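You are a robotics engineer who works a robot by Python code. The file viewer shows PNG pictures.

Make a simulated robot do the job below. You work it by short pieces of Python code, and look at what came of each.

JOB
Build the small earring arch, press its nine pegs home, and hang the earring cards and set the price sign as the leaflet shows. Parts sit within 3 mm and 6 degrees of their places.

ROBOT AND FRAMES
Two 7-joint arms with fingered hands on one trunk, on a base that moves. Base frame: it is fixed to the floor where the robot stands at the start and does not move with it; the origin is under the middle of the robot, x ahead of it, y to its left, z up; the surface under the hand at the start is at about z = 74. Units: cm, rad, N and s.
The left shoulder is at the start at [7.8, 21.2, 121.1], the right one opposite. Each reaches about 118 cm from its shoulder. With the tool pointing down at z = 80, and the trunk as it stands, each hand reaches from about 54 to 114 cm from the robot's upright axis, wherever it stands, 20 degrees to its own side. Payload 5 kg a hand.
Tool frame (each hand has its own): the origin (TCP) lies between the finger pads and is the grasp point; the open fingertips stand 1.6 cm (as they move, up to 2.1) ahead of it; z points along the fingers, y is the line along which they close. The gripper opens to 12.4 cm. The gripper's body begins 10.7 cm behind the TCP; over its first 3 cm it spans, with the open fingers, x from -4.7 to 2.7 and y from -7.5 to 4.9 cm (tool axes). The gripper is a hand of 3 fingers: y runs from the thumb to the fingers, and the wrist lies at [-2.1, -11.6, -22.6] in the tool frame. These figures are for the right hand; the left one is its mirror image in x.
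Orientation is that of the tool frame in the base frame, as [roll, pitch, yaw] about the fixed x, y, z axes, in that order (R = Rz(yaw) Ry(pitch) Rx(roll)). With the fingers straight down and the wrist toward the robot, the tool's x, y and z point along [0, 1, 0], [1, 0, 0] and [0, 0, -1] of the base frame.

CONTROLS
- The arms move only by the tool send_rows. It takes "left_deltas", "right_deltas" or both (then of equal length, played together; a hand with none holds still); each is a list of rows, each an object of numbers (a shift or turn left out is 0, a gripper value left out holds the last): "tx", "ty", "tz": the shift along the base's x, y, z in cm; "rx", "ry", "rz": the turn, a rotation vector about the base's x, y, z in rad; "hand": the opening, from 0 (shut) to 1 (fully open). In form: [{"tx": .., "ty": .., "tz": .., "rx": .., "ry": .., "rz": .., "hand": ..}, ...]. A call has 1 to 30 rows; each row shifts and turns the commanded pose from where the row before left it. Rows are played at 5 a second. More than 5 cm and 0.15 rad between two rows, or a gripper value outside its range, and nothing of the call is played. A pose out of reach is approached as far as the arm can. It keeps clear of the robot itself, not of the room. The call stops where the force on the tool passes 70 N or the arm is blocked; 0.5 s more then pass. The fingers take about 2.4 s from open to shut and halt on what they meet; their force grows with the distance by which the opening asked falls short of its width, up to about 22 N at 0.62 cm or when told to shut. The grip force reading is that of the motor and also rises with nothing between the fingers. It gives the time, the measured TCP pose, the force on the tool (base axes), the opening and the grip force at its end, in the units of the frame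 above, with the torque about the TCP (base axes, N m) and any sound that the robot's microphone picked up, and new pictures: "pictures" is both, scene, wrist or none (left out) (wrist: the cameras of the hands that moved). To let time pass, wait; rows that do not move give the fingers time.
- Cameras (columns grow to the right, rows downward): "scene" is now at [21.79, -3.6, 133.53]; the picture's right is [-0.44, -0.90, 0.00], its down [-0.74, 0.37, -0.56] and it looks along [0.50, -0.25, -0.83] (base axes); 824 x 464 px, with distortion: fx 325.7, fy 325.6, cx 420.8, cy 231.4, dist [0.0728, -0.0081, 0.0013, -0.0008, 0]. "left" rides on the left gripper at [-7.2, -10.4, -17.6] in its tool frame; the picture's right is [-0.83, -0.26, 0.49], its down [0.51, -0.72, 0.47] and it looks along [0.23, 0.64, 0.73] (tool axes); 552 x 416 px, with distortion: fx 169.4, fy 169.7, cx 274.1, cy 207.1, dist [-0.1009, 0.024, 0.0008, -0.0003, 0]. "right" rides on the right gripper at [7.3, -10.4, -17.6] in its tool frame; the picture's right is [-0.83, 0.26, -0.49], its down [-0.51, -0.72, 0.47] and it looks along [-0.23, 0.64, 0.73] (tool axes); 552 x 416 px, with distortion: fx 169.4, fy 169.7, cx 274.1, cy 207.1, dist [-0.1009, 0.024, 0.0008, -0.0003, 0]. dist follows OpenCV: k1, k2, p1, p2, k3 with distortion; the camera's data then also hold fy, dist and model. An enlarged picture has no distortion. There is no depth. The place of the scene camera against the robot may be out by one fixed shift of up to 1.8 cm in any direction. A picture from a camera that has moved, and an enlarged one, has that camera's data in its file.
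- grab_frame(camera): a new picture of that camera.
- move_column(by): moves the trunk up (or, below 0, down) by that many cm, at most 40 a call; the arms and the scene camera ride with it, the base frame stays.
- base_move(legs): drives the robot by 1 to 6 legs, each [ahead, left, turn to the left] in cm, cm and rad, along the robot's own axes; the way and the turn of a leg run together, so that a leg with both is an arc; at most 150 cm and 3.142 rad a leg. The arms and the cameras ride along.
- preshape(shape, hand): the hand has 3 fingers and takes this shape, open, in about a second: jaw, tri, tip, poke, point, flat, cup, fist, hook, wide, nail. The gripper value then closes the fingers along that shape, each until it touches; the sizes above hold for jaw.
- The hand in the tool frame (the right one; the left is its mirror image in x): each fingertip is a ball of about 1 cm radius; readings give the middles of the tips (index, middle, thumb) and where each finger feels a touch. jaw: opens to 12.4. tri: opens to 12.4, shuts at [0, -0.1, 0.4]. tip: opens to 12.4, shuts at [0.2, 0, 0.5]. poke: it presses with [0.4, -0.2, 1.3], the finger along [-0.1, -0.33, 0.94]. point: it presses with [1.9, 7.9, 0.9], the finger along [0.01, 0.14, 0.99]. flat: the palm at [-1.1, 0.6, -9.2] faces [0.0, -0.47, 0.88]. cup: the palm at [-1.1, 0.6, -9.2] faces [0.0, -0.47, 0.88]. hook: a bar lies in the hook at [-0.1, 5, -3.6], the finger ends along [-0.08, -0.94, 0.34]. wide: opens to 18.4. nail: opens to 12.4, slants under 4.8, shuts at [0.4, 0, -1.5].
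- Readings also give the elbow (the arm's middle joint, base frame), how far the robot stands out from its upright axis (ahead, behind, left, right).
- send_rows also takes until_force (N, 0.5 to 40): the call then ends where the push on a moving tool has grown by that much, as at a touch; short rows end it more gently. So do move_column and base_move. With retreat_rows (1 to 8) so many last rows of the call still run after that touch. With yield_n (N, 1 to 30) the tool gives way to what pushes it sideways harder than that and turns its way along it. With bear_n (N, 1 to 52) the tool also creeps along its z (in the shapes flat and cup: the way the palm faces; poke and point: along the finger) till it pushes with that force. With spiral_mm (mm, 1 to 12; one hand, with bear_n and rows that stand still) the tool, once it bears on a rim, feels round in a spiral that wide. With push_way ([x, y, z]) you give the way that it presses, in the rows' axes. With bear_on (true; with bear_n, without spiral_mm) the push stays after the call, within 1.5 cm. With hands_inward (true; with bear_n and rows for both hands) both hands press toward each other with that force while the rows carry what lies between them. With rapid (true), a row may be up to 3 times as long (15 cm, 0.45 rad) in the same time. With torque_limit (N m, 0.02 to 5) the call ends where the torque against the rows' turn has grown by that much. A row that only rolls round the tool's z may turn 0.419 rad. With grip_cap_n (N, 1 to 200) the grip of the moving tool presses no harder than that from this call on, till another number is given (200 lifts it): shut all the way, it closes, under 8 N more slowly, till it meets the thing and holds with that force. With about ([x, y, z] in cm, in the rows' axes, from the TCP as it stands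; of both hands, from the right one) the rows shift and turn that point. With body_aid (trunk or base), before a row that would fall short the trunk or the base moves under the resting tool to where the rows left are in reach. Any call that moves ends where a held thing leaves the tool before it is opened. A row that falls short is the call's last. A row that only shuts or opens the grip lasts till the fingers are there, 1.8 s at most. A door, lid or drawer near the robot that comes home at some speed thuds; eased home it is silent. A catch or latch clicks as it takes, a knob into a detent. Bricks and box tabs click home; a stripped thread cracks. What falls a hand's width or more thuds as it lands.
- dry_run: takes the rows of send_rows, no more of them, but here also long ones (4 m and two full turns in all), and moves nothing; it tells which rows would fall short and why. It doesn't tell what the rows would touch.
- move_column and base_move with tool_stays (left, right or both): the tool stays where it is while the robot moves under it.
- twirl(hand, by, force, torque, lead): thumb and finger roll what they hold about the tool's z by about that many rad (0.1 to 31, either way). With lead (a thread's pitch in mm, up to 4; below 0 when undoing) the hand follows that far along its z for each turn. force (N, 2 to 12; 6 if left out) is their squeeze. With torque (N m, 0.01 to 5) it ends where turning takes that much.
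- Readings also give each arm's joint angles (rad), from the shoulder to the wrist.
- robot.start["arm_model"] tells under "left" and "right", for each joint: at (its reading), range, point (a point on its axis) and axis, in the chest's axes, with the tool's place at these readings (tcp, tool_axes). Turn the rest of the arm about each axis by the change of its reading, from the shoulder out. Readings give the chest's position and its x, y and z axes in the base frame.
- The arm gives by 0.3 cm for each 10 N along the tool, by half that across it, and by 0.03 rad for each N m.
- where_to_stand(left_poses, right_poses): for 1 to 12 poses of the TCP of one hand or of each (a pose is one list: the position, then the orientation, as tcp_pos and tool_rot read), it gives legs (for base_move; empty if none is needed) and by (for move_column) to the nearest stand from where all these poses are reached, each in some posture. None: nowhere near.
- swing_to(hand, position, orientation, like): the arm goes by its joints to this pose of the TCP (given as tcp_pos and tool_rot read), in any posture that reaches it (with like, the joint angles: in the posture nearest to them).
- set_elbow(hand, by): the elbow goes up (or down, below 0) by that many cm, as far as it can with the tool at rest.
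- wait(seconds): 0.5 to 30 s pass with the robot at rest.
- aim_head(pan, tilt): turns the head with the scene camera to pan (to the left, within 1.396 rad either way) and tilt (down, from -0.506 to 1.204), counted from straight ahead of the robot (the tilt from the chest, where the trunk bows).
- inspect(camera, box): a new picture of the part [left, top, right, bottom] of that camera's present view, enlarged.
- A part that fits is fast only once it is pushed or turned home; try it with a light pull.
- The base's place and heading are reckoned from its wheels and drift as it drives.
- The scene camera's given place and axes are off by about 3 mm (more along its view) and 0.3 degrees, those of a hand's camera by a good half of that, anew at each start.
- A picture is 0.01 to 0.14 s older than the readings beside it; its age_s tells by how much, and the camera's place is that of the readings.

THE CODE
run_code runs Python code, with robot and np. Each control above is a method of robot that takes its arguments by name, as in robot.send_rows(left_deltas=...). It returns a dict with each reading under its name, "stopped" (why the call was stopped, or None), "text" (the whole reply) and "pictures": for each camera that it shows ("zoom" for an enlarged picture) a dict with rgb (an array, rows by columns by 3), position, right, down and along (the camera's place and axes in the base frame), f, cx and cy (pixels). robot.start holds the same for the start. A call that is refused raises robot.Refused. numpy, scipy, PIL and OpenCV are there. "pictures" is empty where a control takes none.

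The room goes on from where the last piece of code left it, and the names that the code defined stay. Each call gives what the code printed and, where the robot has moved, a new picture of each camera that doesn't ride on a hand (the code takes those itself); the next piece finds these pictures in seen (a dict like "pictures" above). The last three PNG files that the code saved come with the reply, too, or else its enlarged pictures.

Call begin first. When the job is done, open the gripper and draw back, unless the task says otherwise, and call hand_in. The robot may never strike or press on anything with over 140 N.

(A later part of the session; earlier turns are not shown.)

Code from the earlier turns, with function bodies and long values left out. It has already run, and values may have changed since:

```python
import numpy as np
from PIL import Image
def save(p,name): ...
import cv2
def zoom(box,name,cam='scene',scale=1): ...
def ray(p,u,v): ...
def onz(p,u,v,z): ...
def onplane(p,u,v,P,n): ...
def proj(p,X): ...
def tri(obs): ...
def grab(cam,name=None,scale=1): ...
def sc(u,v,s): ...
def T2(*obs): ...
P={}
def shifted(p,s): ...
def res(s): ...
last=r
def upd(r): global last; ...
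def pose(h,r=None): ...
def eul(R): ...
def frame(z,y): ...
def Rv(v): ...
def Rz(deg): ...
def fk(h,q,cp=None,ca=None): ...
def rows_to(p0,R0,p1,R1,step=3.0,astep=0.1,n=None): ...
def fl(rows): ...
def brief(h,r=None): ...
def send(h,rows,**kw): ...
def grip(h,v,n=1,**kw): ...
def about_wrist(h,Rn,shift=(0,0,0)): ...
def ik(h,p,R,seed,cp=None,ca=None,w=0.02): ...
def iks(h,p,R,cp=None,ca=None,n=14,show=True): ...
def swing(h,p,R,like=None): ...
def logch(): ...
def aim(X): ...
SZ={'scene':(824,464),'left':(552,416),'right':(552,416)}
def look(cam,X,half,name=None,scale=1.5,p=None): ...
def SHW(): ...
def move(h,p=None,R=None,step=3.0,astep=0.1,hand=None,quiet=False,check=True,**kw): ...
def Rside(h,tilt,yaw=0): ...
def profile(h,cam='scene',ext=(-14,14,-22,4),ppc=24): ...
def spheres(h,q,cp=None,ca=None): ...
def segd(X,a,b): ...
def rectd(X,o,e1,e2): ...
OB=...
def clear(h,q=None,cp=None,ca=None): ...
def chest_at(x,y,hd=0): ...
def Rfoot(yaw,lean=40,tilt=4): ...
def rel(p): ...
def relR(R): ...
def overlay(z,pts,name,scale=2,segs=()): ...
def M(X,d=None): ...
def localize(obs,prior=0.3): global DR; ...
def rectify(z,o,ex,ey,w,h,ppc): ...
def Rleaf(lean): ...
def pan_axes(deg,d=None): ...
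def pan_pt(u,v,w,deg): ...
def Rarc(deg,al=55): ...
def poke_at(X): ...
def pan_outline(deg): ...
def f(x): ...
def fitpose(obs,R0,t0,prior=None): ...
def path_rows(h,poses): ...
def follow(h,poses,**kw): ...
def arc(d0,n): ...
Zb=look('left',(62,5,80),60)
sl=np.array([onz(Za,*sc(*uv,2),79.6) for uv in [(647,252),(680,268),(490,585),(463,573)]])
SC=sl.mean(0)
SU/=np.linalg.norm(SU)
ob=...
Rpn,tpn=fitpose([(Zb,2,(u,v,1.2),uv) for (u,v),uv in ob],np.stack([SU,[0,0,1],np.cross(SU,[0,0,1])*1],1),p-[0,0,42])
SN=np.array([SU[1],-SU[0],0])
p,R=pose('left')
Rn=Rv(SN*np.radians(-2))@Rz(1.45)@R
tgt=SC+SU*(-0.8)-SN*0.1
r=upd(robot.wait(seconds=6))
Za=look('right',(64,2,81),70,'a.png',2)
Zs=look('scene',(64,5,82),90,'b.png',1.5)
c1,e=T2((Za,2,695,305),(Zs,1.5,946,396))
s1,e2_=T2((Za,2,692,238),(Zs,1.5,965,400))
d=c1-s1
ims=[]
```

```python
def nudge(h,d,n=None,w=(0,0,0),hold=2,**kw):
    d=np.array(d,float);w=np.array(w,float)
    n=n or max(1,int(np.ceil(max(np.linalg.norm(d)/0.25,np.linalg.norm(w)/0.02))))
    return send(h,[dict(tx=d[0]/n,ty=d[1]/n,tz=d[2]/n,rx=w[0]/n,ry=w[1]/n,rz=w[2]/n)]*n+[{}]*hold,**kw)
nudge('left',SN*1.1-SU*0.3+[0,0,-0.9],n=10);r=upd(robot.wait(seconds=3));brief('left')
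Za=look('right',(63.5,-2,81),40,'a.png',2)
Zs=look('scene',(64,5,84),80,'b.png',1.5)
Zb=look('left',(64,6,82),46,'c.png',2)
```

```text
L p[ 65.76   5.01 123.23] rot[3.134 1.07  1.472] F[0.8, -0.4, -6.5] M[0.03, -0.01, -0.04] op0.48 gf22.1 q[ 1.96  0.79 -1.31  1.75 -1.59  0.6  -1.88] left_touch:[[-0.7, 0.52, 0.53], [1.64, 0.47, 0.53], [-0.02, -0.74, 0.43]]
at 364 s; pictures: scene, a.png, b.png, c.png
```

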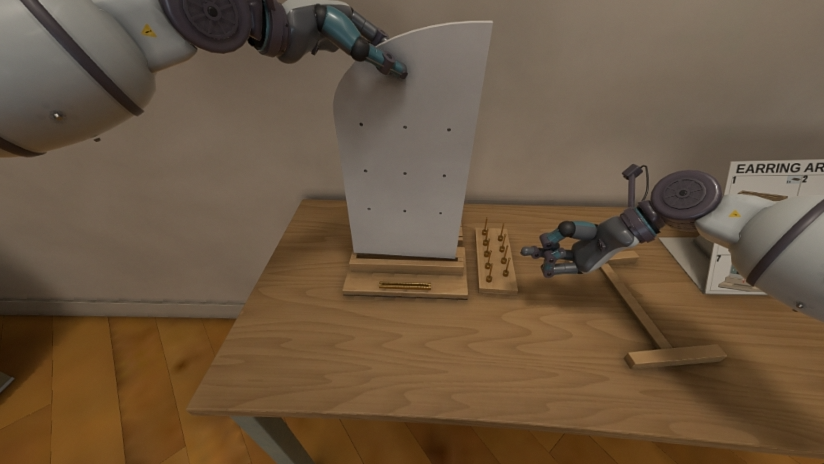

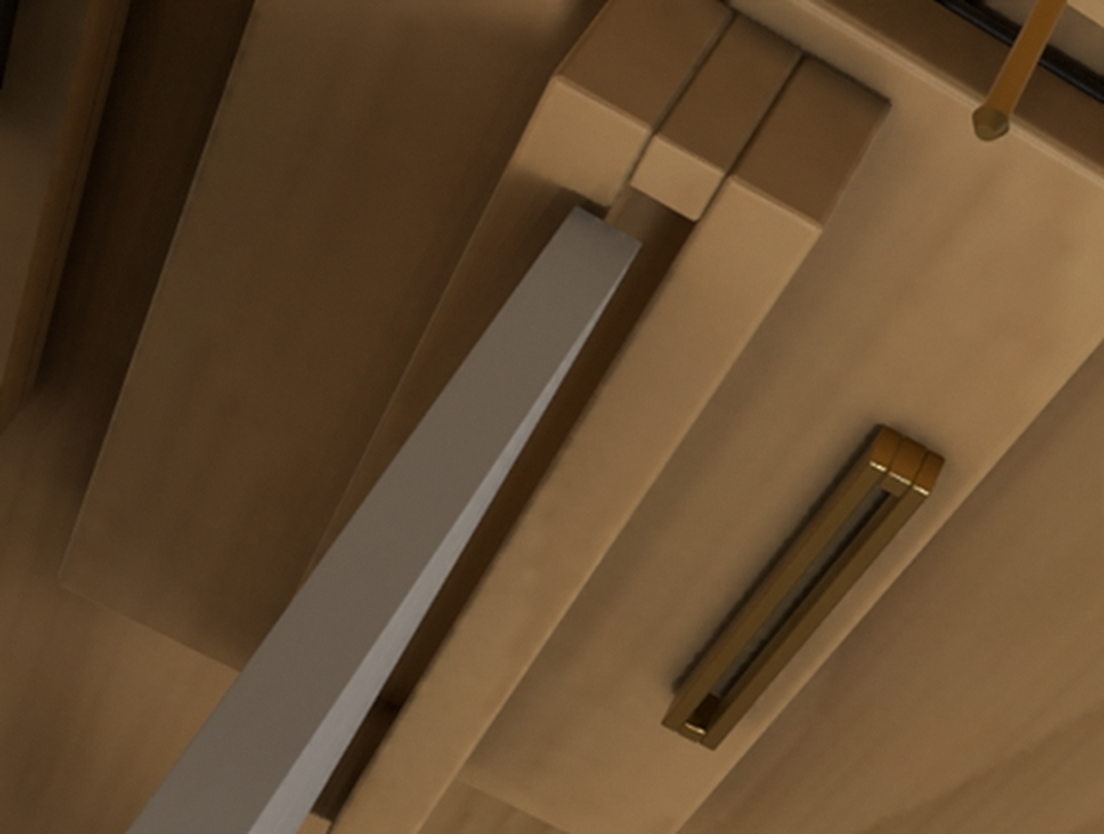

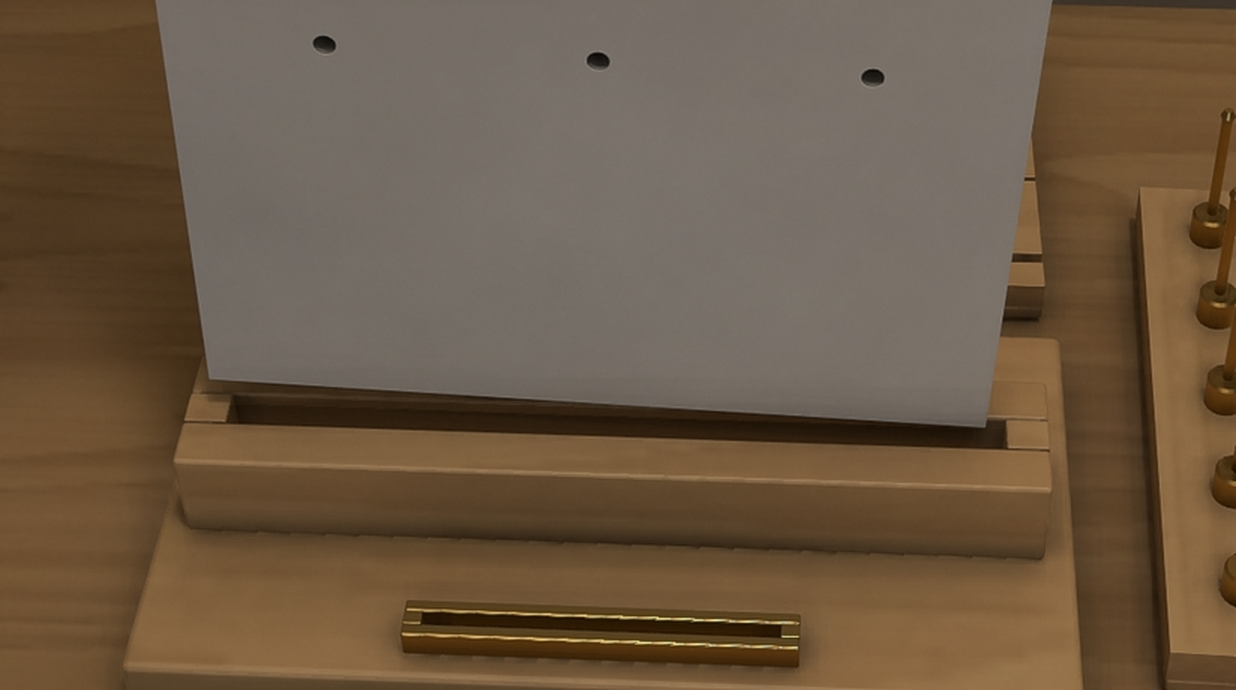

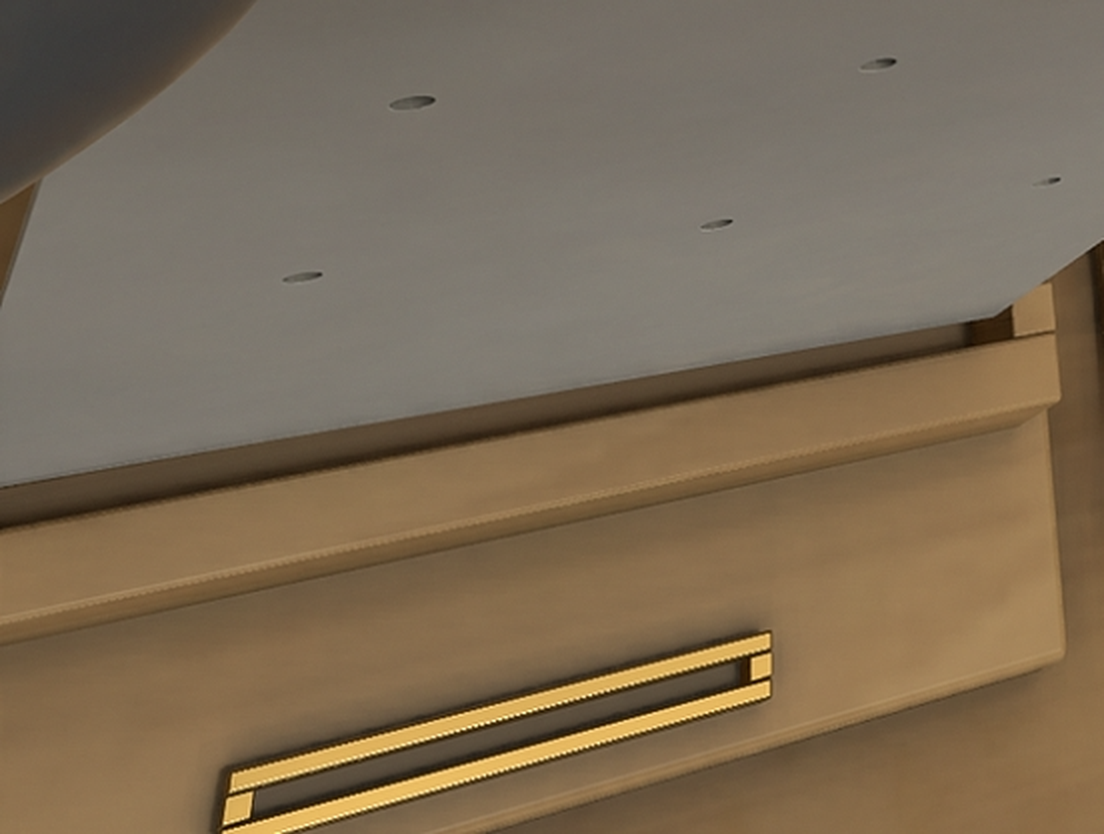

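```python
c1,e=T2((Za,2,641,243),(Zs,1.5,986,427),(Zb,2,996,316));s1,e2_=T2((Za,2,696,220),(Zs,1.5,1005,449),(Zb,2,1014,338));print(c1,e,s1,e2_)
d=c1-s1;print('n,u,z',d@SN,d@SU,d[2])
nudge('left',-SN*0.45,n=8);r=upd(robot.wait(seconds=3));brief('left')
ims=[]
for i in range(3):
    upd(robot.wait(seconds=0.5))
    z=look('right',s1+[0,1,0],26);ims.append(z['rgb'][60:360,130:430])
Image.fromarray(np.hstack(ims)).resize((1350,450)).save('a.png')
```

```text
[63.049 -6.406 80.319] [0.242, 0.289, 0.293] [62.42  -6.982 79.895] [0.233, 0.255, 0.278]
n,u,z 0.5515176266047308 0.6511881344871485 0.4243607720974296
L p[ 65.27   4.88 123.14] rot[3.134 1.07  1.472] F[1.1, 1.0, -7.0] M[0.01, -0.02, -0.01] op0.48 gf22.0 q[ 1.96  0.8  -1.31  1.76 -1.61  0.6  -1.87] left_touch:[[-0.67, 0.52, 0.54], [1.64, 0.47, 0.51], [0.05, -0.7, 0.47]]
at 371 s; pictures: scene, a.png
```

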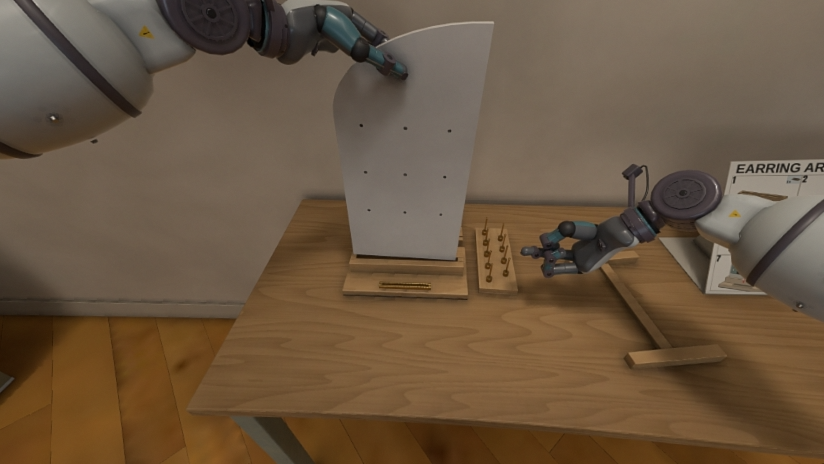

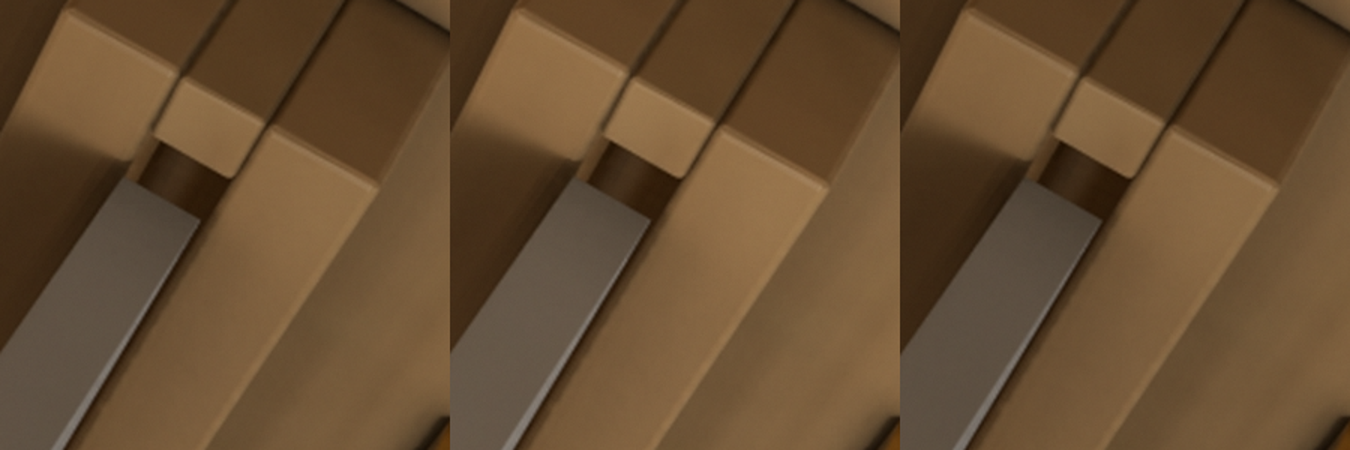

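```python
nudge('left',-SN*0.04-SU*0.25,n=4)
for i in range(5):
    r=nudge('left',[0,0,-0.15],n=2,hold=3);print(r['left_tcp_pos'],r.get('left_mean force'),r['left_moment'])
    if r['left_mean force'][2]>-4.5:break
Za=look('right',(63.5,-2,81),40,'a.png',1.5)
Zs=look('scene',(64,5,84),80,'b.png',1.5)
```

```text
[65.19, 4.86, 123.15] [0.12, 0.06, -6.2] [0.07, -0.01, -0.01]
[65.22, 4.88, 122.81] [0.36, 0.21, -6.55] [0.02, 0.0, 0.03]
[65.23, 4.78, 122.69] [-0.09, -0.05, -6.49] [0.04, -0.02, -0.01]
[65.09, 4.76, 122.66] [-0.14, 0.15, -6.6] [0.08, -0.02, 0.0]
[65.11, 4.78, 122.38] [-0.12, 0.19, -6.6] [0.08, -0.06, 0.04]
at 378 s; pictures: scene, a.png, b.png
```

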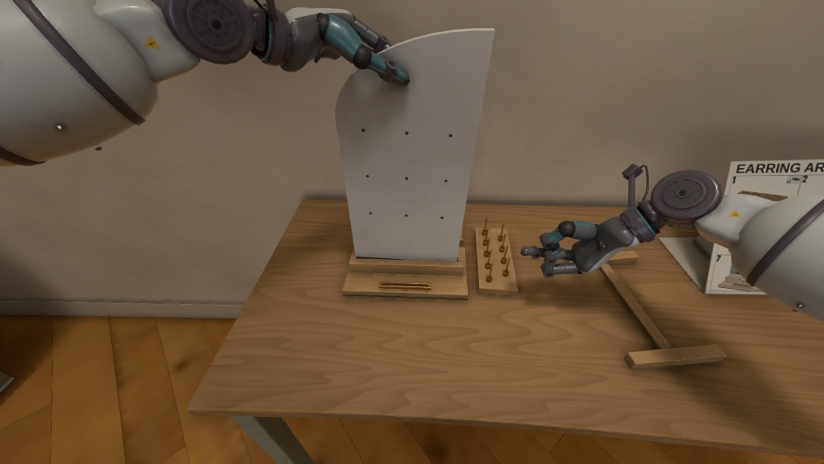

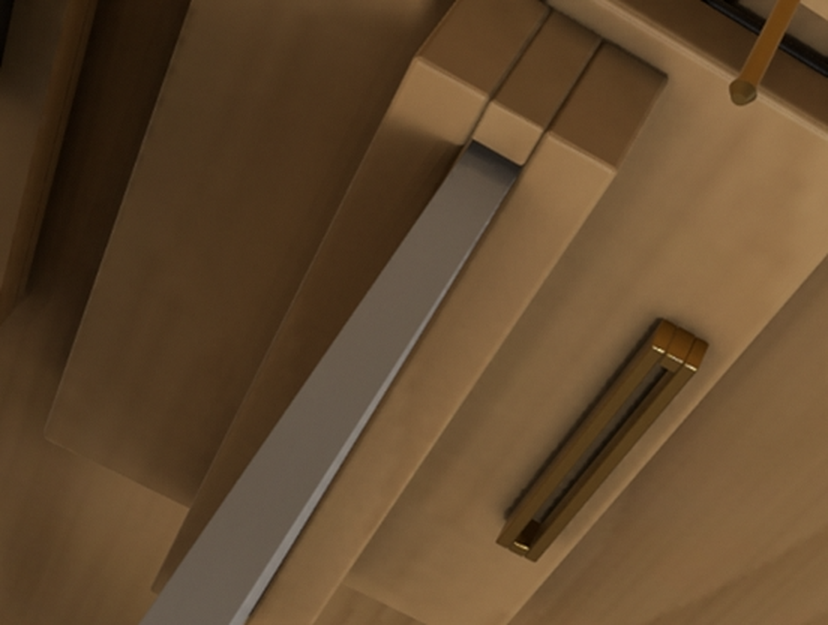

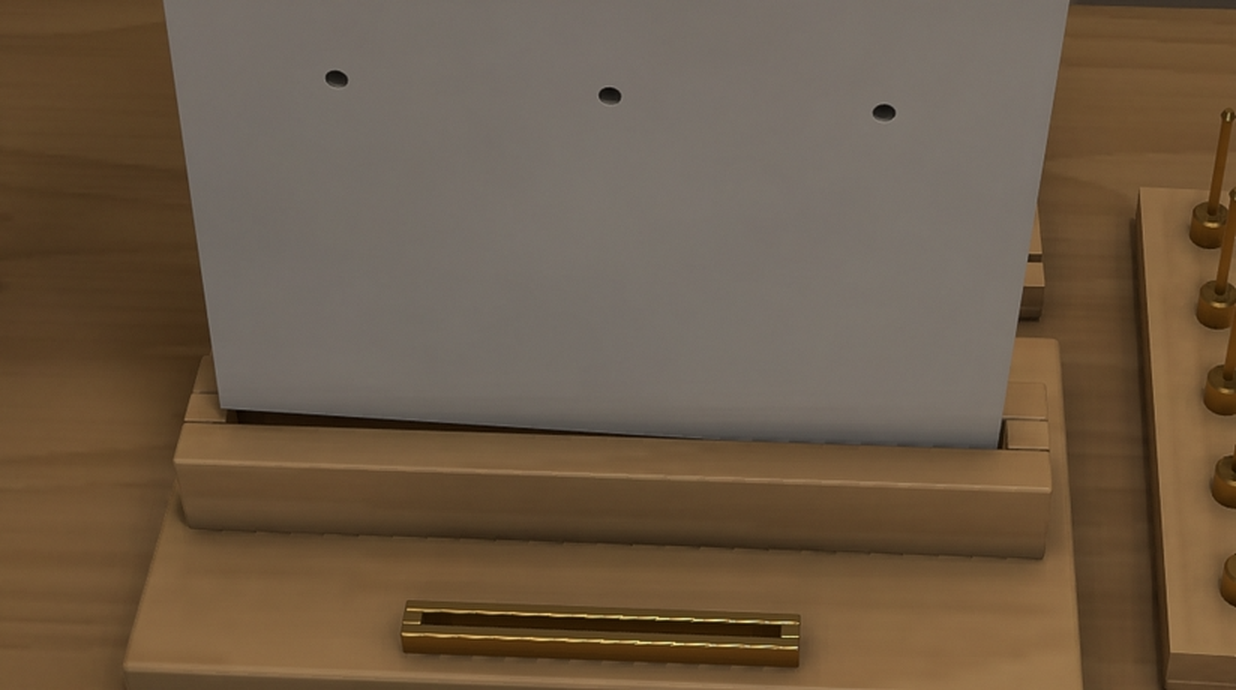

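```python
nudge('left',-SU*0.22,n=4)
for i in range(14):
    r=nudge('left',[0,0,-0.25],n=2,hold=3);print(r['left_tcp_pos'],r.get('left_mean force'),r['left_moment'])
    if r['left_mean force'][2]>-3:break
Zs=look('scene',(64,5,84),80,'b.png',1.5)
```

```text
[65.06, 4.49, 122.27] [-0.06, -0.1, -6.63] [0.07, 0.0, -0.02]
[65.03, 4.6, 121.89] [-0.19, 0.18, -6.67] [0.04, -0.01, 0.03]
[65.17, 4.54, 121.56] [0.08, -0.11, -6.28] [0.03, 0.02, 0.03]
[65.22, 4.6, 121.36] [0.22, -0.25, -6.44] [0.03, -0.01, 0.02]
[65.08, 4.73, 121.25] [-0.25, -0.03, -6.4] [0.02, 0.01, -0.02]
[64.99, 4.6, 120.98] [-0.13, 0.37, -6.55] [0.04, 0.0, 0.02]
[65.15, 4.64, 120.73] [0.09, 0.0, -6.3] [0.06, -0.01, 0.04]
[65.02, 4.64, 120.51] [-0.13, 0.0, -6.62] [0.03, -0.04, -0.01]
[65.14, 4.73, 120.21] [0.13, -0.01, -6.54] [0.01, -0.04, -0.02]
[65.1, 4.63, 120.04] [-0.16, 0.05, -6.58] [0.05, 0.03, 0.02]
[65.08, 4.7, 119.75] [0.23, -0.28, -6.62] [0.07, 0.02, 0.02]
[64.99, 4.71, 119.71] [-0.1, -0.22, -5.99] [0.03, -0.04, 0.02]
[65.08, 4.72, 119.55] [0.31, 1.02, -3.0] [-0.02, -0.04, -0.01]
[65.1, 4.86, 119.31] [0.52, 2.45, 2.96] [-0.05, -0.08, -0.01]
at 395 s; pictures: scene, b.png
```

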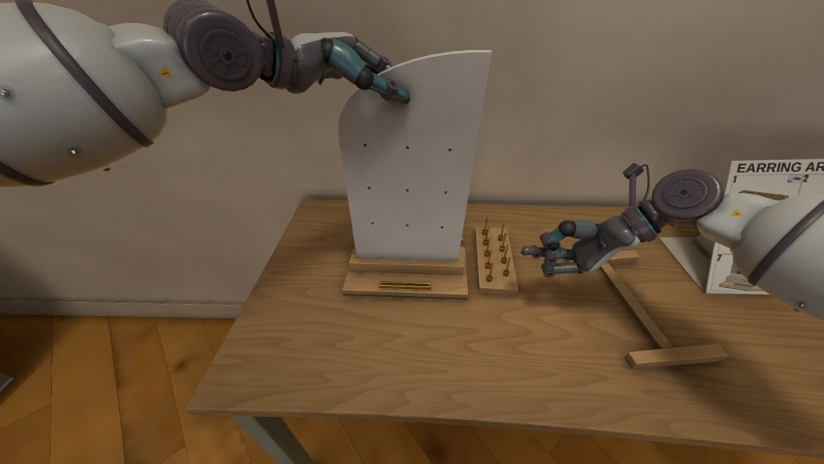

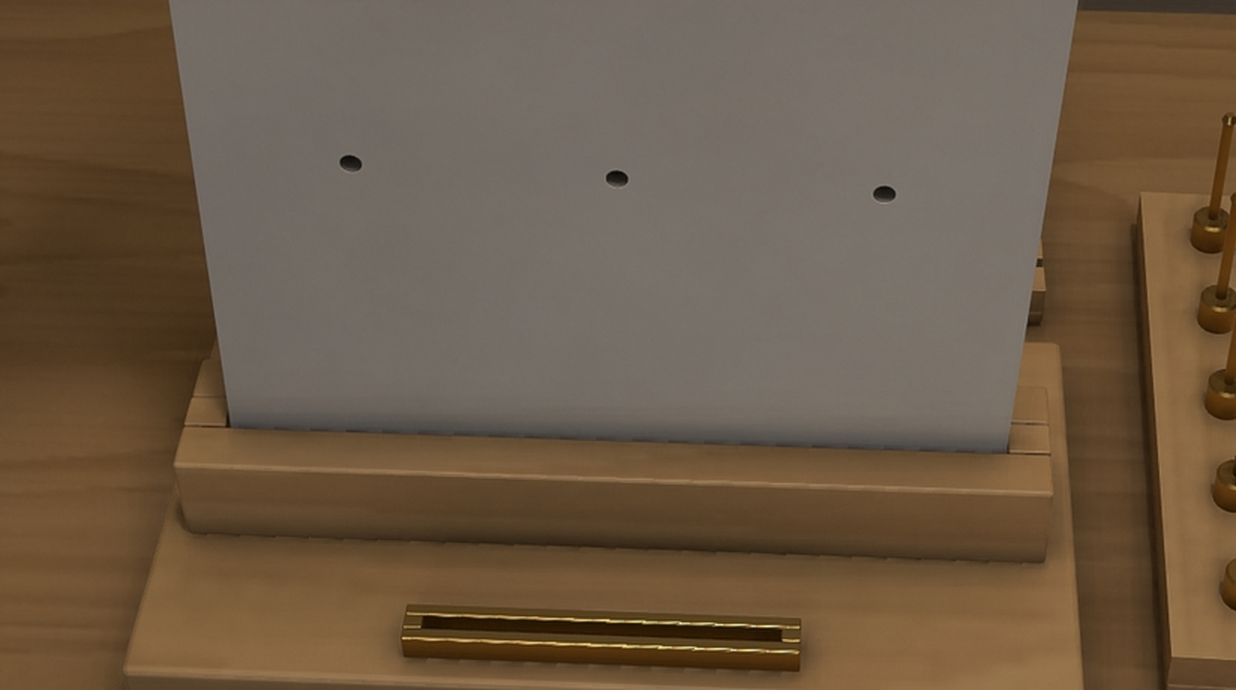

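```python
for i in range(8):
    r=nudge('left',SU*0.15+[0,0,-0.06],n=2,w=-SN*np.radians(0.2),hold=3);print(r['left_tcp_pos'],r.get('left_mean force'),r['left_moment'],r.get('sound'))
    if r['left_mean force'][1]<-1.5:break
print([k for k in r])
Zs=look('scene',(64,5,90),110,'b.png',1.5)
```

```text
[65.02, 4.98, 119.33] [0.44, 2.77, 2.98] [-0.01, -0.04, 0.02] None
[65.1, 5.18, 119.39] [0.34, 2.6, 2.98] [-0.01, 0.0, -0.01] None
[65.01, 5.41, 119.34] [0.45, 2.52, 3.4] [0.03, -0.03, -0.01] None
[65.1, 5.39, 119.18] [0.4, 2.74, 3.14] [-0.01, -0.02, -0.03] None
[65.1, 5.48, 119.19] [0.28, 2.8, 3.34] [0.0, 0.01, -0.01] None
[65.08, 5.7, 119.11] [0.76, 3.24, 5.07] [-0.01, 0.02, -0.01] None
[65.26, 5.96, 119.03] [0.3, 2.91, 3.77] [0.01, 0.02, -0.02] None
[65.17, 5.96, 119.12] [0.37, 2.96, 4.22] [-0.01, 0.0, 0.02] None
['stopped', 'text', 't', 'left_tcp_pos', 'left_tool_rot', 'left_wrist_force', 'left_mean force', 'left_moment', 'left_opening', 'left_grip_force', 'left_shape', 'left_fingertips', 'left_touch', 'left_joint angles', 'left_elbow', 'right_tcp_pos', 'right_tool_rot', 'right_wrist_force', 'right_mean force', 'right_moment', 'right_opening', 'right_grip_force', 'right_shape', 'right_fingertips', 'right_joint angles', 'right_elbow', "left joints allow a turn about the tool's z of", 'trunk travel left (down, up)', 'robot x, y, heading', 'stands out', 'chest position', 'chest axes', 'head pan, tilt', 'pictures']
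at 403 s; pictures: scene, b.png
```

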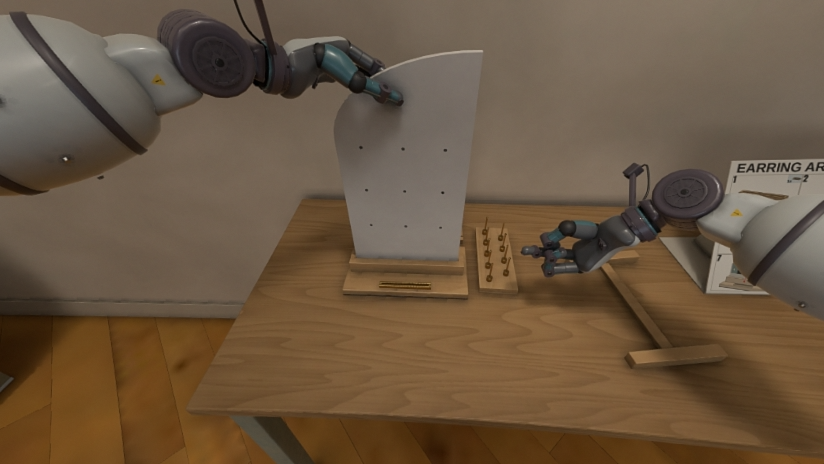

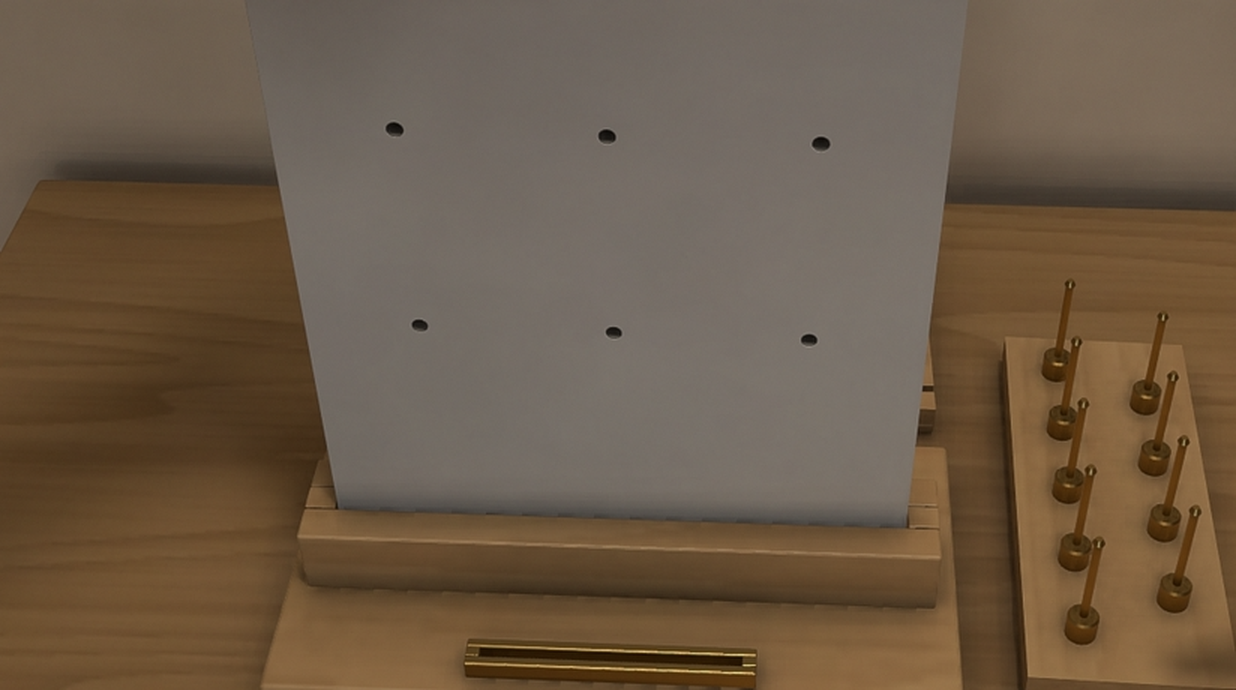

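```python
Za=look('right',(64,2,80),75)
def on_vertical(p,u,v,X):
    o,d=ray(p,u,v);t=np.dot(X[:2]-o[:2],d[:2])/np.dot(d[:2],d[:2]);return o+d*t
for top,bot in [((463,573),(503,514)),((490,585),(525,524))]:
    X=onz(Za,*sc(*top,2),79.85);print(X,on_vertical(Za,*sc(*bot,2),X))
X=onz(Za,*sc(607,197,2),79.85);print('rail corner',X,on_vertical(Za,*sc(650,135,2),X))
for i in range(5):
    r=nudge('left',SU*0.12+[0,0,-0.03],n=2,w=-SN*np.radians(0.15),hold=3);print(r['left_tcp_pos'],r.get('left_mean force'),r['left_moment'])
    if r['left_mean force'][1]<0.8:break
for i in range(3):
    r=nudge('left',[0,0,-0.1],n=2,hold=3);print(r['left_tcp_pos'],r.get('left_mean force'),r['left_moment'])
    if r['left_mean force'][2]>10:break
```

```text
[67.113 18.382 79.85 ] [67.064 18.39  76.501]
[65.824 18.461 79.85 ] [65.957 18.443 76.505]
rail corner [65.319 -8.546 79.85 ] [65.423 -8.573 76.646]
[65.2, 6.12, 118.94] [0.17, 3.12, 4.5] [0.0, -0.01, -0.03]
[65.1, 6.2, 118.9] [0.38, 2.82, 4.1] [0.01, 0.04, 0.0]
[65.23, 6.24, 118.97] [0.35, 2.68, 2.63] [-0.01, 0.01, -0.01]
[65.24, 6.39, 118.92] [0.59, 2.16, 3.56] [-0.01, 0.04, 0.02]
[65.28, 6.43, 118.85] [0.54, 2.17, 3.93] [-0.01, 0.05, 0.0]
[65.13, 6.45, 118.87] [-0.01, 0.48, 5.89] [0.05, 0.05, 0.04]
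[65.08, 6.41, 118.89] [0.4, 0.34, 7.56] [0.01, -0.01, 0.0]
[65.1, 6.42, 118.88] [0.32, 0.46, 9.04] [-0.02, 0.01, 0.05]
at 412 s; pictures: scene, 448_zoom.png
```

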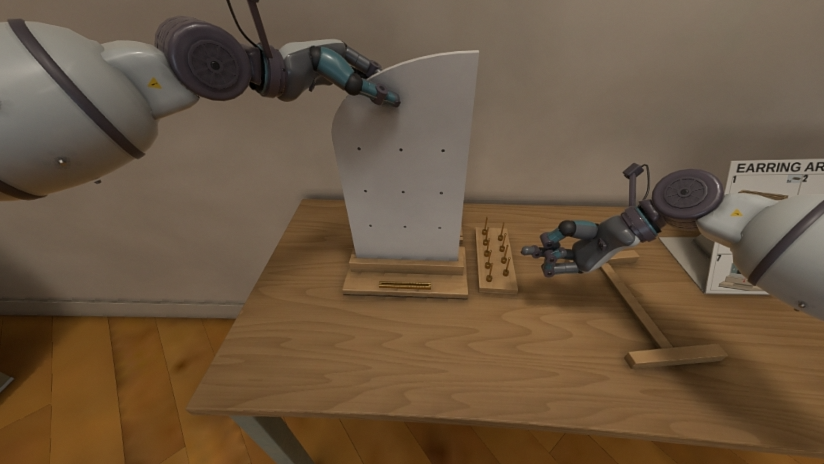

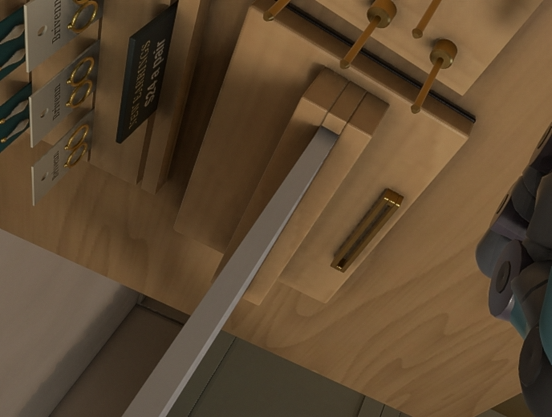

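```python
nudge('left',[0,0,0.3],n=3)
grip('left',0.15,2);grip('left',0.35,2);brief('left')
p,R=pose('left');move('left',p-R[:,2]*8,R,step=1.5,quiet=True)
aim((64,5,95))
Zs=look('scene',(64,5,95),150,'b.png',1.5)
def blobs(z,X,rad=9,dark=True):
    g=z['rgb'].astype(float).mean(2);out=[]
    for uv in proj(z,X):
        u,v=uv
        for it in range(3):
            x0,y0=int(round(u)),int(round(v))
            if not(rad<=x0<g.shape[1]-rad and rad<=y0<g.shape[0]-rad): u=v=np.nan;break
            w=g[y0-rad:y0+rad+1,x0-rad:x0+rad+1];bg=np.median(w);d=np.clip((bg-w)/bg-0.12,0,0.15)
            if d.sum()<0.3: u=v=np.nan;break
            Y,Xx=np.mgrid[-rad:rad+1,-rad:rad+1];u=x0+(d*Xx).sum()/d.sum();v=y0+(d*Y).sum()/d.sum()
        out.append((u,v))
    return np.array(out)
HL=np.array([(u,v,0) for v in (14.05,23.55,33.05) for u in (7.83,0,-7.83)])
RA=np.stack([SU,[0,0,1],SN],1);tA=SC-SN*0.6;tA[2]=76.55
uv=blobs(Zs,HL@RA.T+tA,14);print(uv)
RA,tA=fitpose([(Zs,1,X,x) for X,x in zip(HL,uv) if np.isfinite(x[0])],RA,tA);print(RA,tA)
overlay(Zs,list(HL@RA.T+tA),'b.png',1.5,[(RA@[12.5,3.35,0]+tA,RA@[-12.5,3.35,0]+tA)])
```

```text
L p[ 65.36   6.35 118.87] rot[3.135 1.112 1.469] F[-0.4, 0.4, 0.4] M[0.02, -0.03, -0.01] op4.12 gf0.0 q[ 1.88  0.83 -1.31  1.77 -1.58  0.52 -1.93]
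[[313.82  267.786]
 [407.523 272.953]
 [502.611 278.314]
 [304.168 174.832]
 [405.698 179.663]
 [508.847 184.486]
 [292.524  64.562]
 [403.185  68.758]
 [516.265  73.174]]
rms 0.01 drot [-0.33  0.37 -0.4 ] dt [-0.07 -1.1  -0.21]
[[ 0.133  0.007  0.991]
 [ 0.991  0.006 -0.133]
 [-0.007  1.    -0.006]] [64.149  5.18  76.338]
at 421 s; pictures: scene, b.png
```

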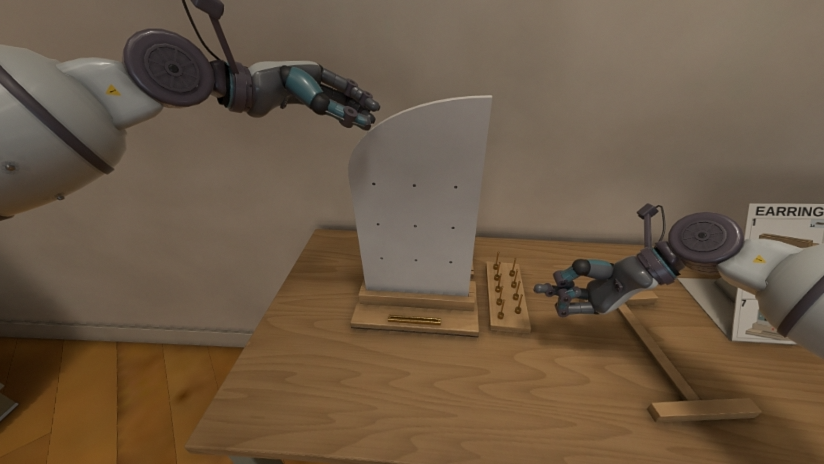

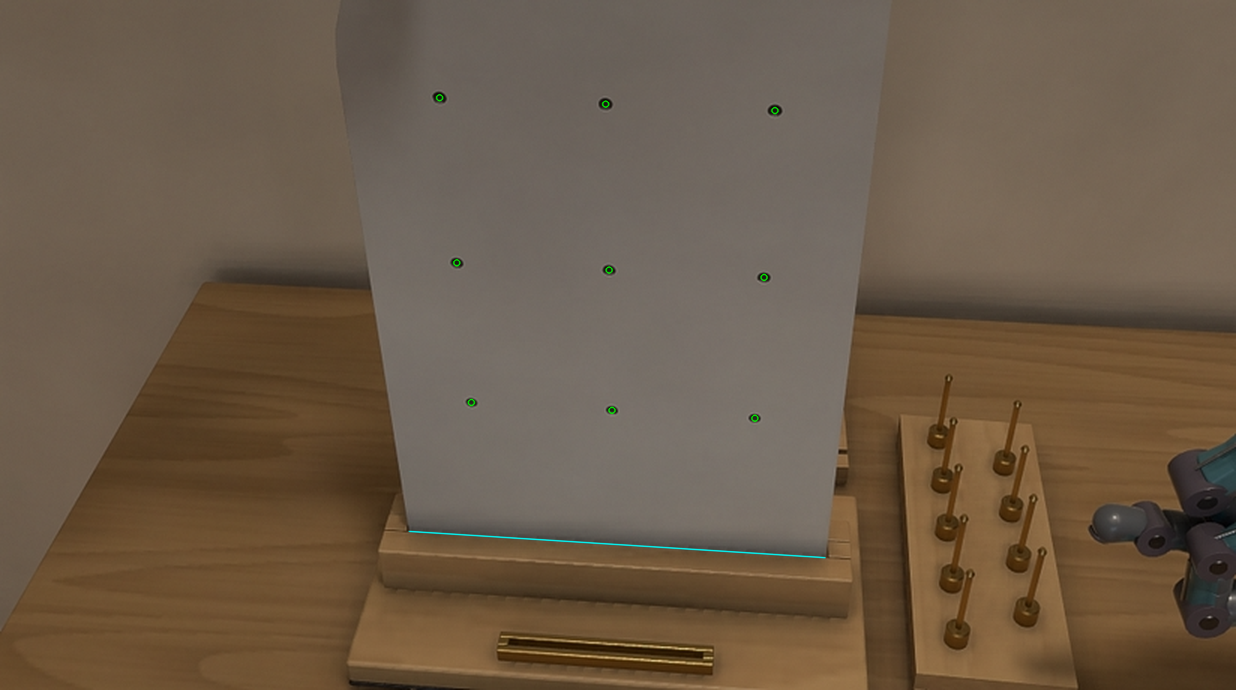

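```python
def hole(i,j): return RA@np.array([(7.83,0,-7.83)[j],(14.05,23.55,33.05)[i],0])+tA   # i row from bottom, j from left
Rpick=frame([0,0,-1],SU)
for nm,p_,R_ in [('pickfar',M(P['pegL0'])-[0,0,3.5],Rpick),('picknear',M(P['pegL4'])-[0,0,3.5],Rpick),
   ('hs00',hole(0,0)-3*SN,frame(SN,-SU)),('hs22',hole(2,2)-3*SN,frame(SN,-SU)),('tr00',hole(0,0)-3*SN,frame(SN,SU)),('tr22',hole(2,2)-3*SN,frame(SN,SU))]:
    o=iks('right',p_,R_,show=False,n=16);print(nm)
    seen_=[]
    for m,q,e,wv in o:
        if any(np.abs(q-s).max()<0.35 for s in seen_) or q[2]>0.3: continue
        seen_.append(q);print('  ',round(m,2),q.round(2),e.round(0),wv.round(0))
```

```text
pickfar
   0.66 [ 1.63  0.46 -1.17  0.69 -1.32  1.28  1.73] [ 33. -32. 109.] [ 76. -28. 101.]
   0.66 [ 1.78  0.48 -1.61  0.69 -0.92  1.15  1.66] [ 34. -33. 113.] [ 76. -28. 101.]
   0.58 [ 1.51  0.37 -0.69  0.69  1.4  -1.43 -1.41] [ 32. -29. 104.] [ 76. -28. 101.]
   0.54 [ 1.49  0.35 -0.59  0.69 -1.83  1.46  1.73] [ 32. -28. 103.] [ 76. -28. 101.]
   0.42 [ 1.43  0.24 -0.22  0.69 -2.18  1.58  1.67] [ 32. -24. 101.] [ 76. -28. 101.]
   0.42 [ 1.43  0.23 -0.19  0.69  0.93 -1.59 -1.48] [ 32. -24. 101.] [ 76. -28. 101.]
picknear
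   0.91 [ 1.6   0.85 -1.42  1.48 -1.28  0.98  2.09] [ 23. -48. 111.] [ 60. -25. 101.]
   0.91 [ 1.44  0.82 -1.16  1.48  1.72 -1.1  -1.02] [ 21. -47. 106.] [ 60. -25. 101.]
   0.78 [ 1.29  0.76 -0.91  1.48 -1.56  1.23  2.13] [ 20. -45. 101.] [ 60. -25. 101.]
   0.72 [ 1.23  0.72 -0.81  1.48  1.52 -1.29 -1.01] [ 19. -44.  99.] [ 60. -25. 101.]
   0.42 [ 1.04  0.48 -0.36  1.48  1.21 -1.59 -1.07] [ 18. -35.  90.] [ 60. -25. 101.]
   0.3 [ 1.    0.37 -0.21  1.48 -2.06  1.7   2.02] [ 18. -31.  88.] [ 60. -25. 101.]
hs00
   0.26 [ 0.85 -0.14 -0.81  1.43  1.75  1.61 -0.22] [12. -4. 82.] [41. 28. 88.]
   0.09 [ 0.74 -0.26 -0.65  1.43 -1.57 -1.45  2.91] [ 7.  0. 82.] [41. 28. 88.]
   0.0 [ 0.65 -0.4  -0.46  1.43  1.37  1.26 -0.21] [ 3.  6. 83.] [41. 28. 88.]
   0.0 [ 2.05 -0.26 -2.49  1.43 -2.28  2.01  1.06] [ 38.   0. 123.] [41. 28. 88.]
hs22
   0.4 [ 0.9   0.05 -0.67  1.96 -1.21 -1.61  2.47] [ 14. -14.  82.] [ 39.  12. 107.]
   0.39 [ 0.85 -0.01 -0.61  1.96  1.88  1.53 -0.7 ] [ 12. -11.  81.] [ 39.  12. 107.]
   0.1 [ 0.69 -0.3  -0.38  1.96 -1.46 -1.18  2.36] [ 5.  2. 81.] [ 39.  12. 107.]
   0.0 [ 2.47  0.06 -2.47  1.96 -2.26  2.01  1.09] [ 36. -15. 142.] [ 39.  12. 107.]
tr00
   0.62 [ 0.89  0.41 -0.9   1.89 -0.51 -0.51 -0.52] [ 12. -30.  85.] [38.  5. 92.]
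   0.62 [ 1.25  0.56 -1.36  1.89 -0.7  -0.74  0.02] [ 22. -36.  95.] [38.  5. 92.]
   0.61 [ 0.7   0.21 -0.62  1.89 -0.14 -0.42 -1.13] [  5. -22.  79.] [38.  5. 92.]
   0.25 [ 0.91  0.42 -0.92  1.89  2.61  0.52  2.66] [ 13. -31.  85.] [38.  5. 92.]
   0.0 [ 0.75  0.28 -0.71  1.89  2.86  0.43  2.22] [  7. -25.  81.] [38.  5. 92.]
   0.0 [ 0.58 -0.   -0.41  1.89 -2.86  0.43  1.36] [  0. -12.  78.] [38.  5. 92.]
   0.0 [ 0.47 -0.4  -0.1   1.89 -2.48  0.65  0.58] [-4.  5. 81.] [38.  5. 92.]
tr22
   0.28 [ 0.88  0.57 -0.49  2.24  0.26 -0.7  -1.08] [ 11. -38.  88.] [ 37. -11. 112.]
   0.28 [ 1.15  0.83 -0.86  2.24 -0.04 -0.66 -0.52] [ 15. -47. 100.] [ 37. -11. 112.]
   0.28 [ 1.63  0.97 -1.43  2.24 -0.32 -0.72  0.02] [ 19. -51. 113.] [ 37. -11. 112.]
   0.21 [ 0.7  -0.2   0.03  2.24 -2.57  1.08  1.05] [ 6. -5. 80.] [ 37. -11. 112.]
   0.05 [ 0.83  0.49 -0.42  2.24 -2.81  0.73  1.92] [ 10. -35.  86.] [ 37. -11. 112.]
at 421 s; pictures: none, as the robot has not moved
```

```python
p,R=pose('right');move('right',p+[-12,-8,8],R,quiet=True)
p,R=pose('left');move('left',p+[-6,14,2],R,quiet=True)
r=upd(robot.base_move(legs=[[-16,0,0]]));print(r['robot x, y, heading'],r['stopped'])
r=upd(robot.move_column(by=-6));logch()
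upd(robot.preshape(shape='tip',hand='right'));grip('right',0.13,2)
CAMP={'right':np.array([7.3,-10.4,-17.6]),'left':np.array([-7.2,-10.4,-17.6])}
Cc=hole(1,1)
def viewpose(h,yaw,pitch,roll,dist=36,C=None):
    C=Cc if C is None else C
    R=Rz(yaw)@Rv(SU*np.radians(pitch))@Rv(SN*np.radians(roll))@frame(SN,SU)
    s=np.array([0.12 if h=='right' else -0.12,0.0,1]);s/=np.linalg.norm(s)
    return C-dist*(R@s)-R@CAMP[h],R
VP=[(15,0,0),(30,-10,0),(0,-10,30),(20,20,45),(10,25,75),(35,10,60),(25,5,-25),(0,15,-20)]
q=np.array([1.25,0.6,-1.3,2.0,-0.6,-0.7,0])
for v in VP:
    p_,R_=viewpose('right',*v);q,e=ik('right',p_,R_,q);print(v,p_.round(0),q.round(2),round(e,3),clear('right',q)['table'])
brief('right');brief('left')
```

```text
[-31.08, 7.74, -0.011] None
[-38.1, 18.2] [  6.14  -0.01 119.73] 30.9
(15, 0, 0) [ 45.  13. 111.] [ 1.81  0.74 -1.35  2.17  0.02 -0.61 -0.24] 0.0 (27.7, 'cam')
(30, -10, 0) [ 42.   7. 108.] [ 1.47  0.91 -1.1   2.14 -0.13 -0.05 -0.34] 0.0 (21.4, 'cam')
(0, -10, 30) [ 44.  11. 112.] [ 1.11  0.41 -0.79  2.15 -0.7  -0.56 -0.04] 0.0 (17.1, 'fore27')
(20, 20, 45) [ 53.   2. 121.] [ 1.59  0.76 -0.83  2.    0.5  -0.49  0.01] 0.0 (26.3, 'upper')
(10, 25, 75) [ 54.  -4. 119.] [ 1.28  0.47 -0.47  2.08  0.   -0.87  0.42] 0.0 (17.0, 'upper')
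(35, 10, 60) [ 53.  -6. 118.] [ 1.37  0.88 -0.72  1.88  0.09  0.09  0.59] 0.0 (24.7, 'fore27')
(25, 5, -25) [ 43.  14. 108.] [ 2.36  0.73 -1.91  2.15  0.32 -0.43 -0.43] 0.0 (29.4, 'pip')
(0, 15, -20) [ 51.  21. 112.] [ 2.41  0.39 -1.81  1.9   0.6  -0.88 -0.2 ] 0.0 (34.7, 'pip')
R p[ 25.23 -26.92  93.35] rot[-1.712  0.    -0.119] F[0.3, 0.3, -0.2] M[-0.02, 0.0, -0.03] op1.39 gf0.0 q[ 0.78  1.56 -0.48  1.98 -0.9   1.06 -1.33]
L p[ 43.9   27.27 117.96] rot[3.132 1.112 1.466] F[0.6, 0.9, 0.3] M[0.0, 0.02, 0.0] op4.13 gf0.1 q[ 1.46  1.03 -0.54  1.84 -1.36  0.94 -2.26]
at 432 s; pictures: scene
```

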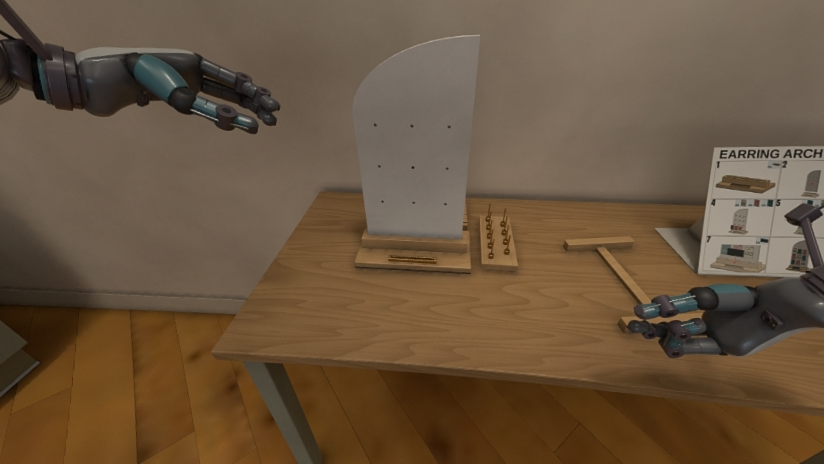

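```python
from scipy import ndimage as ndi
def find_holes(z,X,search=25):
    pr=proj(z,X);g=z['rgb'].astype(np.float32).mean(2)
    dist=np.linalg.norm(X-z['position'],axis=1);rpx=0.32*z['f']/dist
    k=int(max(7,rpx.max()*5))|1
    bg=cv2.morphologyEx(cv2.GaussianBlur(g,(0,0),1),cv2.MORPH_CLOSE,cv2.getStructuringElement(cv2.MORPH_ELLIPSE,(k,k)))
    d=(bg-cv2.GaussianBlur(g,(0,0),0.7))/(bg+5)
    lab,n=ndi.label(d>0.16);C=[]
    for i,s in enumerate(ndi.find_objects(lab)):
        m=lab[s]==i+1;a=m.sum()
        if a<0.25*np.pi*rpx.min()**2 or a>5*np.pi*rpx.max()**2 or max(m.shape)>5*rpx.max()+3: continue
        y0,y1,x0,x1=s[0].start-3,s[0].stop+3,s[1].start-3,s[1].stop+3
        if y0<0 or x0<0 or y1>g.shape[0] or x1>g.shape[1]: continue
        w=g[y0:y1,x0:x1];ring=np.r_[w[0],w[-1],w[:,0],w[:,-1]]
        if ring.std()>0.07*ring.mean(): continue
        ww=np.clip((np.median(ring)-w)/np.median(ring)-0.08,0,0.16);Y,Xx=np.mgrid[y0:y1,x0:x1]
        if ww.sum()>0: C.append(((ww*Xx).sum()/ww.sum(),(ww*Y).sum()/ww.sum()))
    out=np.full((len(X),2),np.nan)
    if not C: return out
    C=np.array(C);best=(0,0,None)
    for i in range(len(X)):
        for c in C:
            off=c-pr[i]
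            if np.linalg.norm(off)>search: continue
            D=np.linalg.norm(pr[:,None]+off-C[None],axis=2).min(1);sc_=(np.clip(1-D/12,0,1)).sum()-0.002*np.linalg.norm(off)
            if sc_>best[0]: best=(sc_,0,off)
    if best[2] is None: return out
    D=np.linalg.norm(pr[:,None]+best[2]-C[None],axis=2)
    for i in range(len(X)):
        if D[i].min()<12: out[i]=C[D[i].argmin()]
    return out
def box_look(cam,X,margin=8,name=None,raw=False):
    p=grab(cam);Wd,Hh=SZ[cam]
    if cam=='scene': p=shifted(p,SHW())
    uv=proj(p,X);lo=uv.min(0)-margin;hi=uv.max(0)+margin
    box=[np.clip(lo[0],0,Wd-8),np.clip(lo[1],0,Hh-8),np.clip(hi[0],8,Wd),np.clip(hi[1],8,Hh)]
    z=robot.inspect(camera=cam,box=[int(round(b)) for b in box])['pictures']['zoom']
    return shifted(z,SHW()) if cam=='scene' and not raw else z
def pan_ob(): OB['panel']=(tA-12.5*RA[:,0]+0.6*RA[:,2],25*RA[:,0],48*RA[:,1])
pan_ob()
p,R=pose('left');move('left',p+[-4,20,0],R,quiet=True)
CAL=[];tiles=[]
def calshot(cam):
    X=HL@RA.T+tA;z=box_look(cam,X,12);uv=find_holes(z,X);n=np.isfinite(uv[:,0]).sum()
    CAL.append((cam,{k:v for k,v in z.items() if k!='rgb'},uv));im=z['rgb'].copy()
    for a in uv:
        if np.isfinite(a[0]): cv2.circle(im,(int(a[0]),int(a[1])),8,(0,255,0),1)
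    tiles.append(cv2.resize(im,(368,277)));return n
def sheet(name,cols=4):
    t=tiles+[np.zeros_like(tiles[0])]*(-len(tiles)%cols)
    Image.fromarray(np.vstack([np.hstack(t[i:i+cols]) for i in range(0,len(t),cols)])).save(name)
p_,R_=viewpose('right',*VP[0],40);q,e=ik('right',p_,R_,[1.4,0.6,-1.0,2.2,0.1,-0.6,-0.5]);print(q,e)
swing('right',p_,R_,q)
for v in VP:
    p_,R_=viewpose('right',*v,40)
    try: move('right',p_,R_,quiet=True)
    except RuntimeError as ex: print(v,'skip');continue
    upd(robot.wait(seconds=0.6));print(v,calshot('right'),clear('right')['panel'],np.round(last['right_joint angles'],2))
sheet('a.png')
```

```text
[ 1.532  0.695 -1.045  2.271  0.205 -0.706 -0.59 ] 1.8485550477902143e-06
code77:54: UserWarning: Gimbal lock detected. Setting third angle to zero since it is not possible to uniquely determine all angles.
  swing('right',p_,R_,q)
R p[ 41.1   12.48 112.03] rot[-1.109  1.568 -0.976] F[0.3, 0.7, 0.0] M[-0.04, 0.05, 0.03] op1.45 gf0.1 q[ 1.92  0.79 -1.48  2.27 -0.07 -0.69 -0.08]
(15, 0, 0) 8 (28.0, 'pip') [ 1.92  0.78 -1.48  2.28 -0.07 -0.69 -0.08]
(30, -10, 0) 7 (28.1, 'thumb') [ 1.43  0.98 -1.09  2.22 -0.59 -0.06  0.13]
(0, -10, 30) 7 (27.6, 'pip') [ 1.21  0.53 -0.98  2.24 -0.79 -0.74  0.13]
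(20, 20, 45) 8 (16.2, 'pip') [ 1.7   0.88 -0.96  2.09  0.36 -0.49  0.27]
(10, 25, 75) 9 (13.0, 'pip') [ 1.41  0.68 -0.64  2.17 -0.01 -0.95  0.68]
(35, 10, 60) 8 (15.1, 'pip') [ 1.31  0.95 -0.65  1.95  0.05  0.1   0.65]
(25, 5, -25) 7 (29.0, 'thumb') [ 2.64  0.67 -2.21  2.26 -0.05 -0.45  0.1 ]
(0, 15, -20) 9 (23.0, 'pip') [ 2.64  0.32 -2.02  1.98  0.6  -0.82  0.06]
at 458 s; pictures: scene, a.png
```

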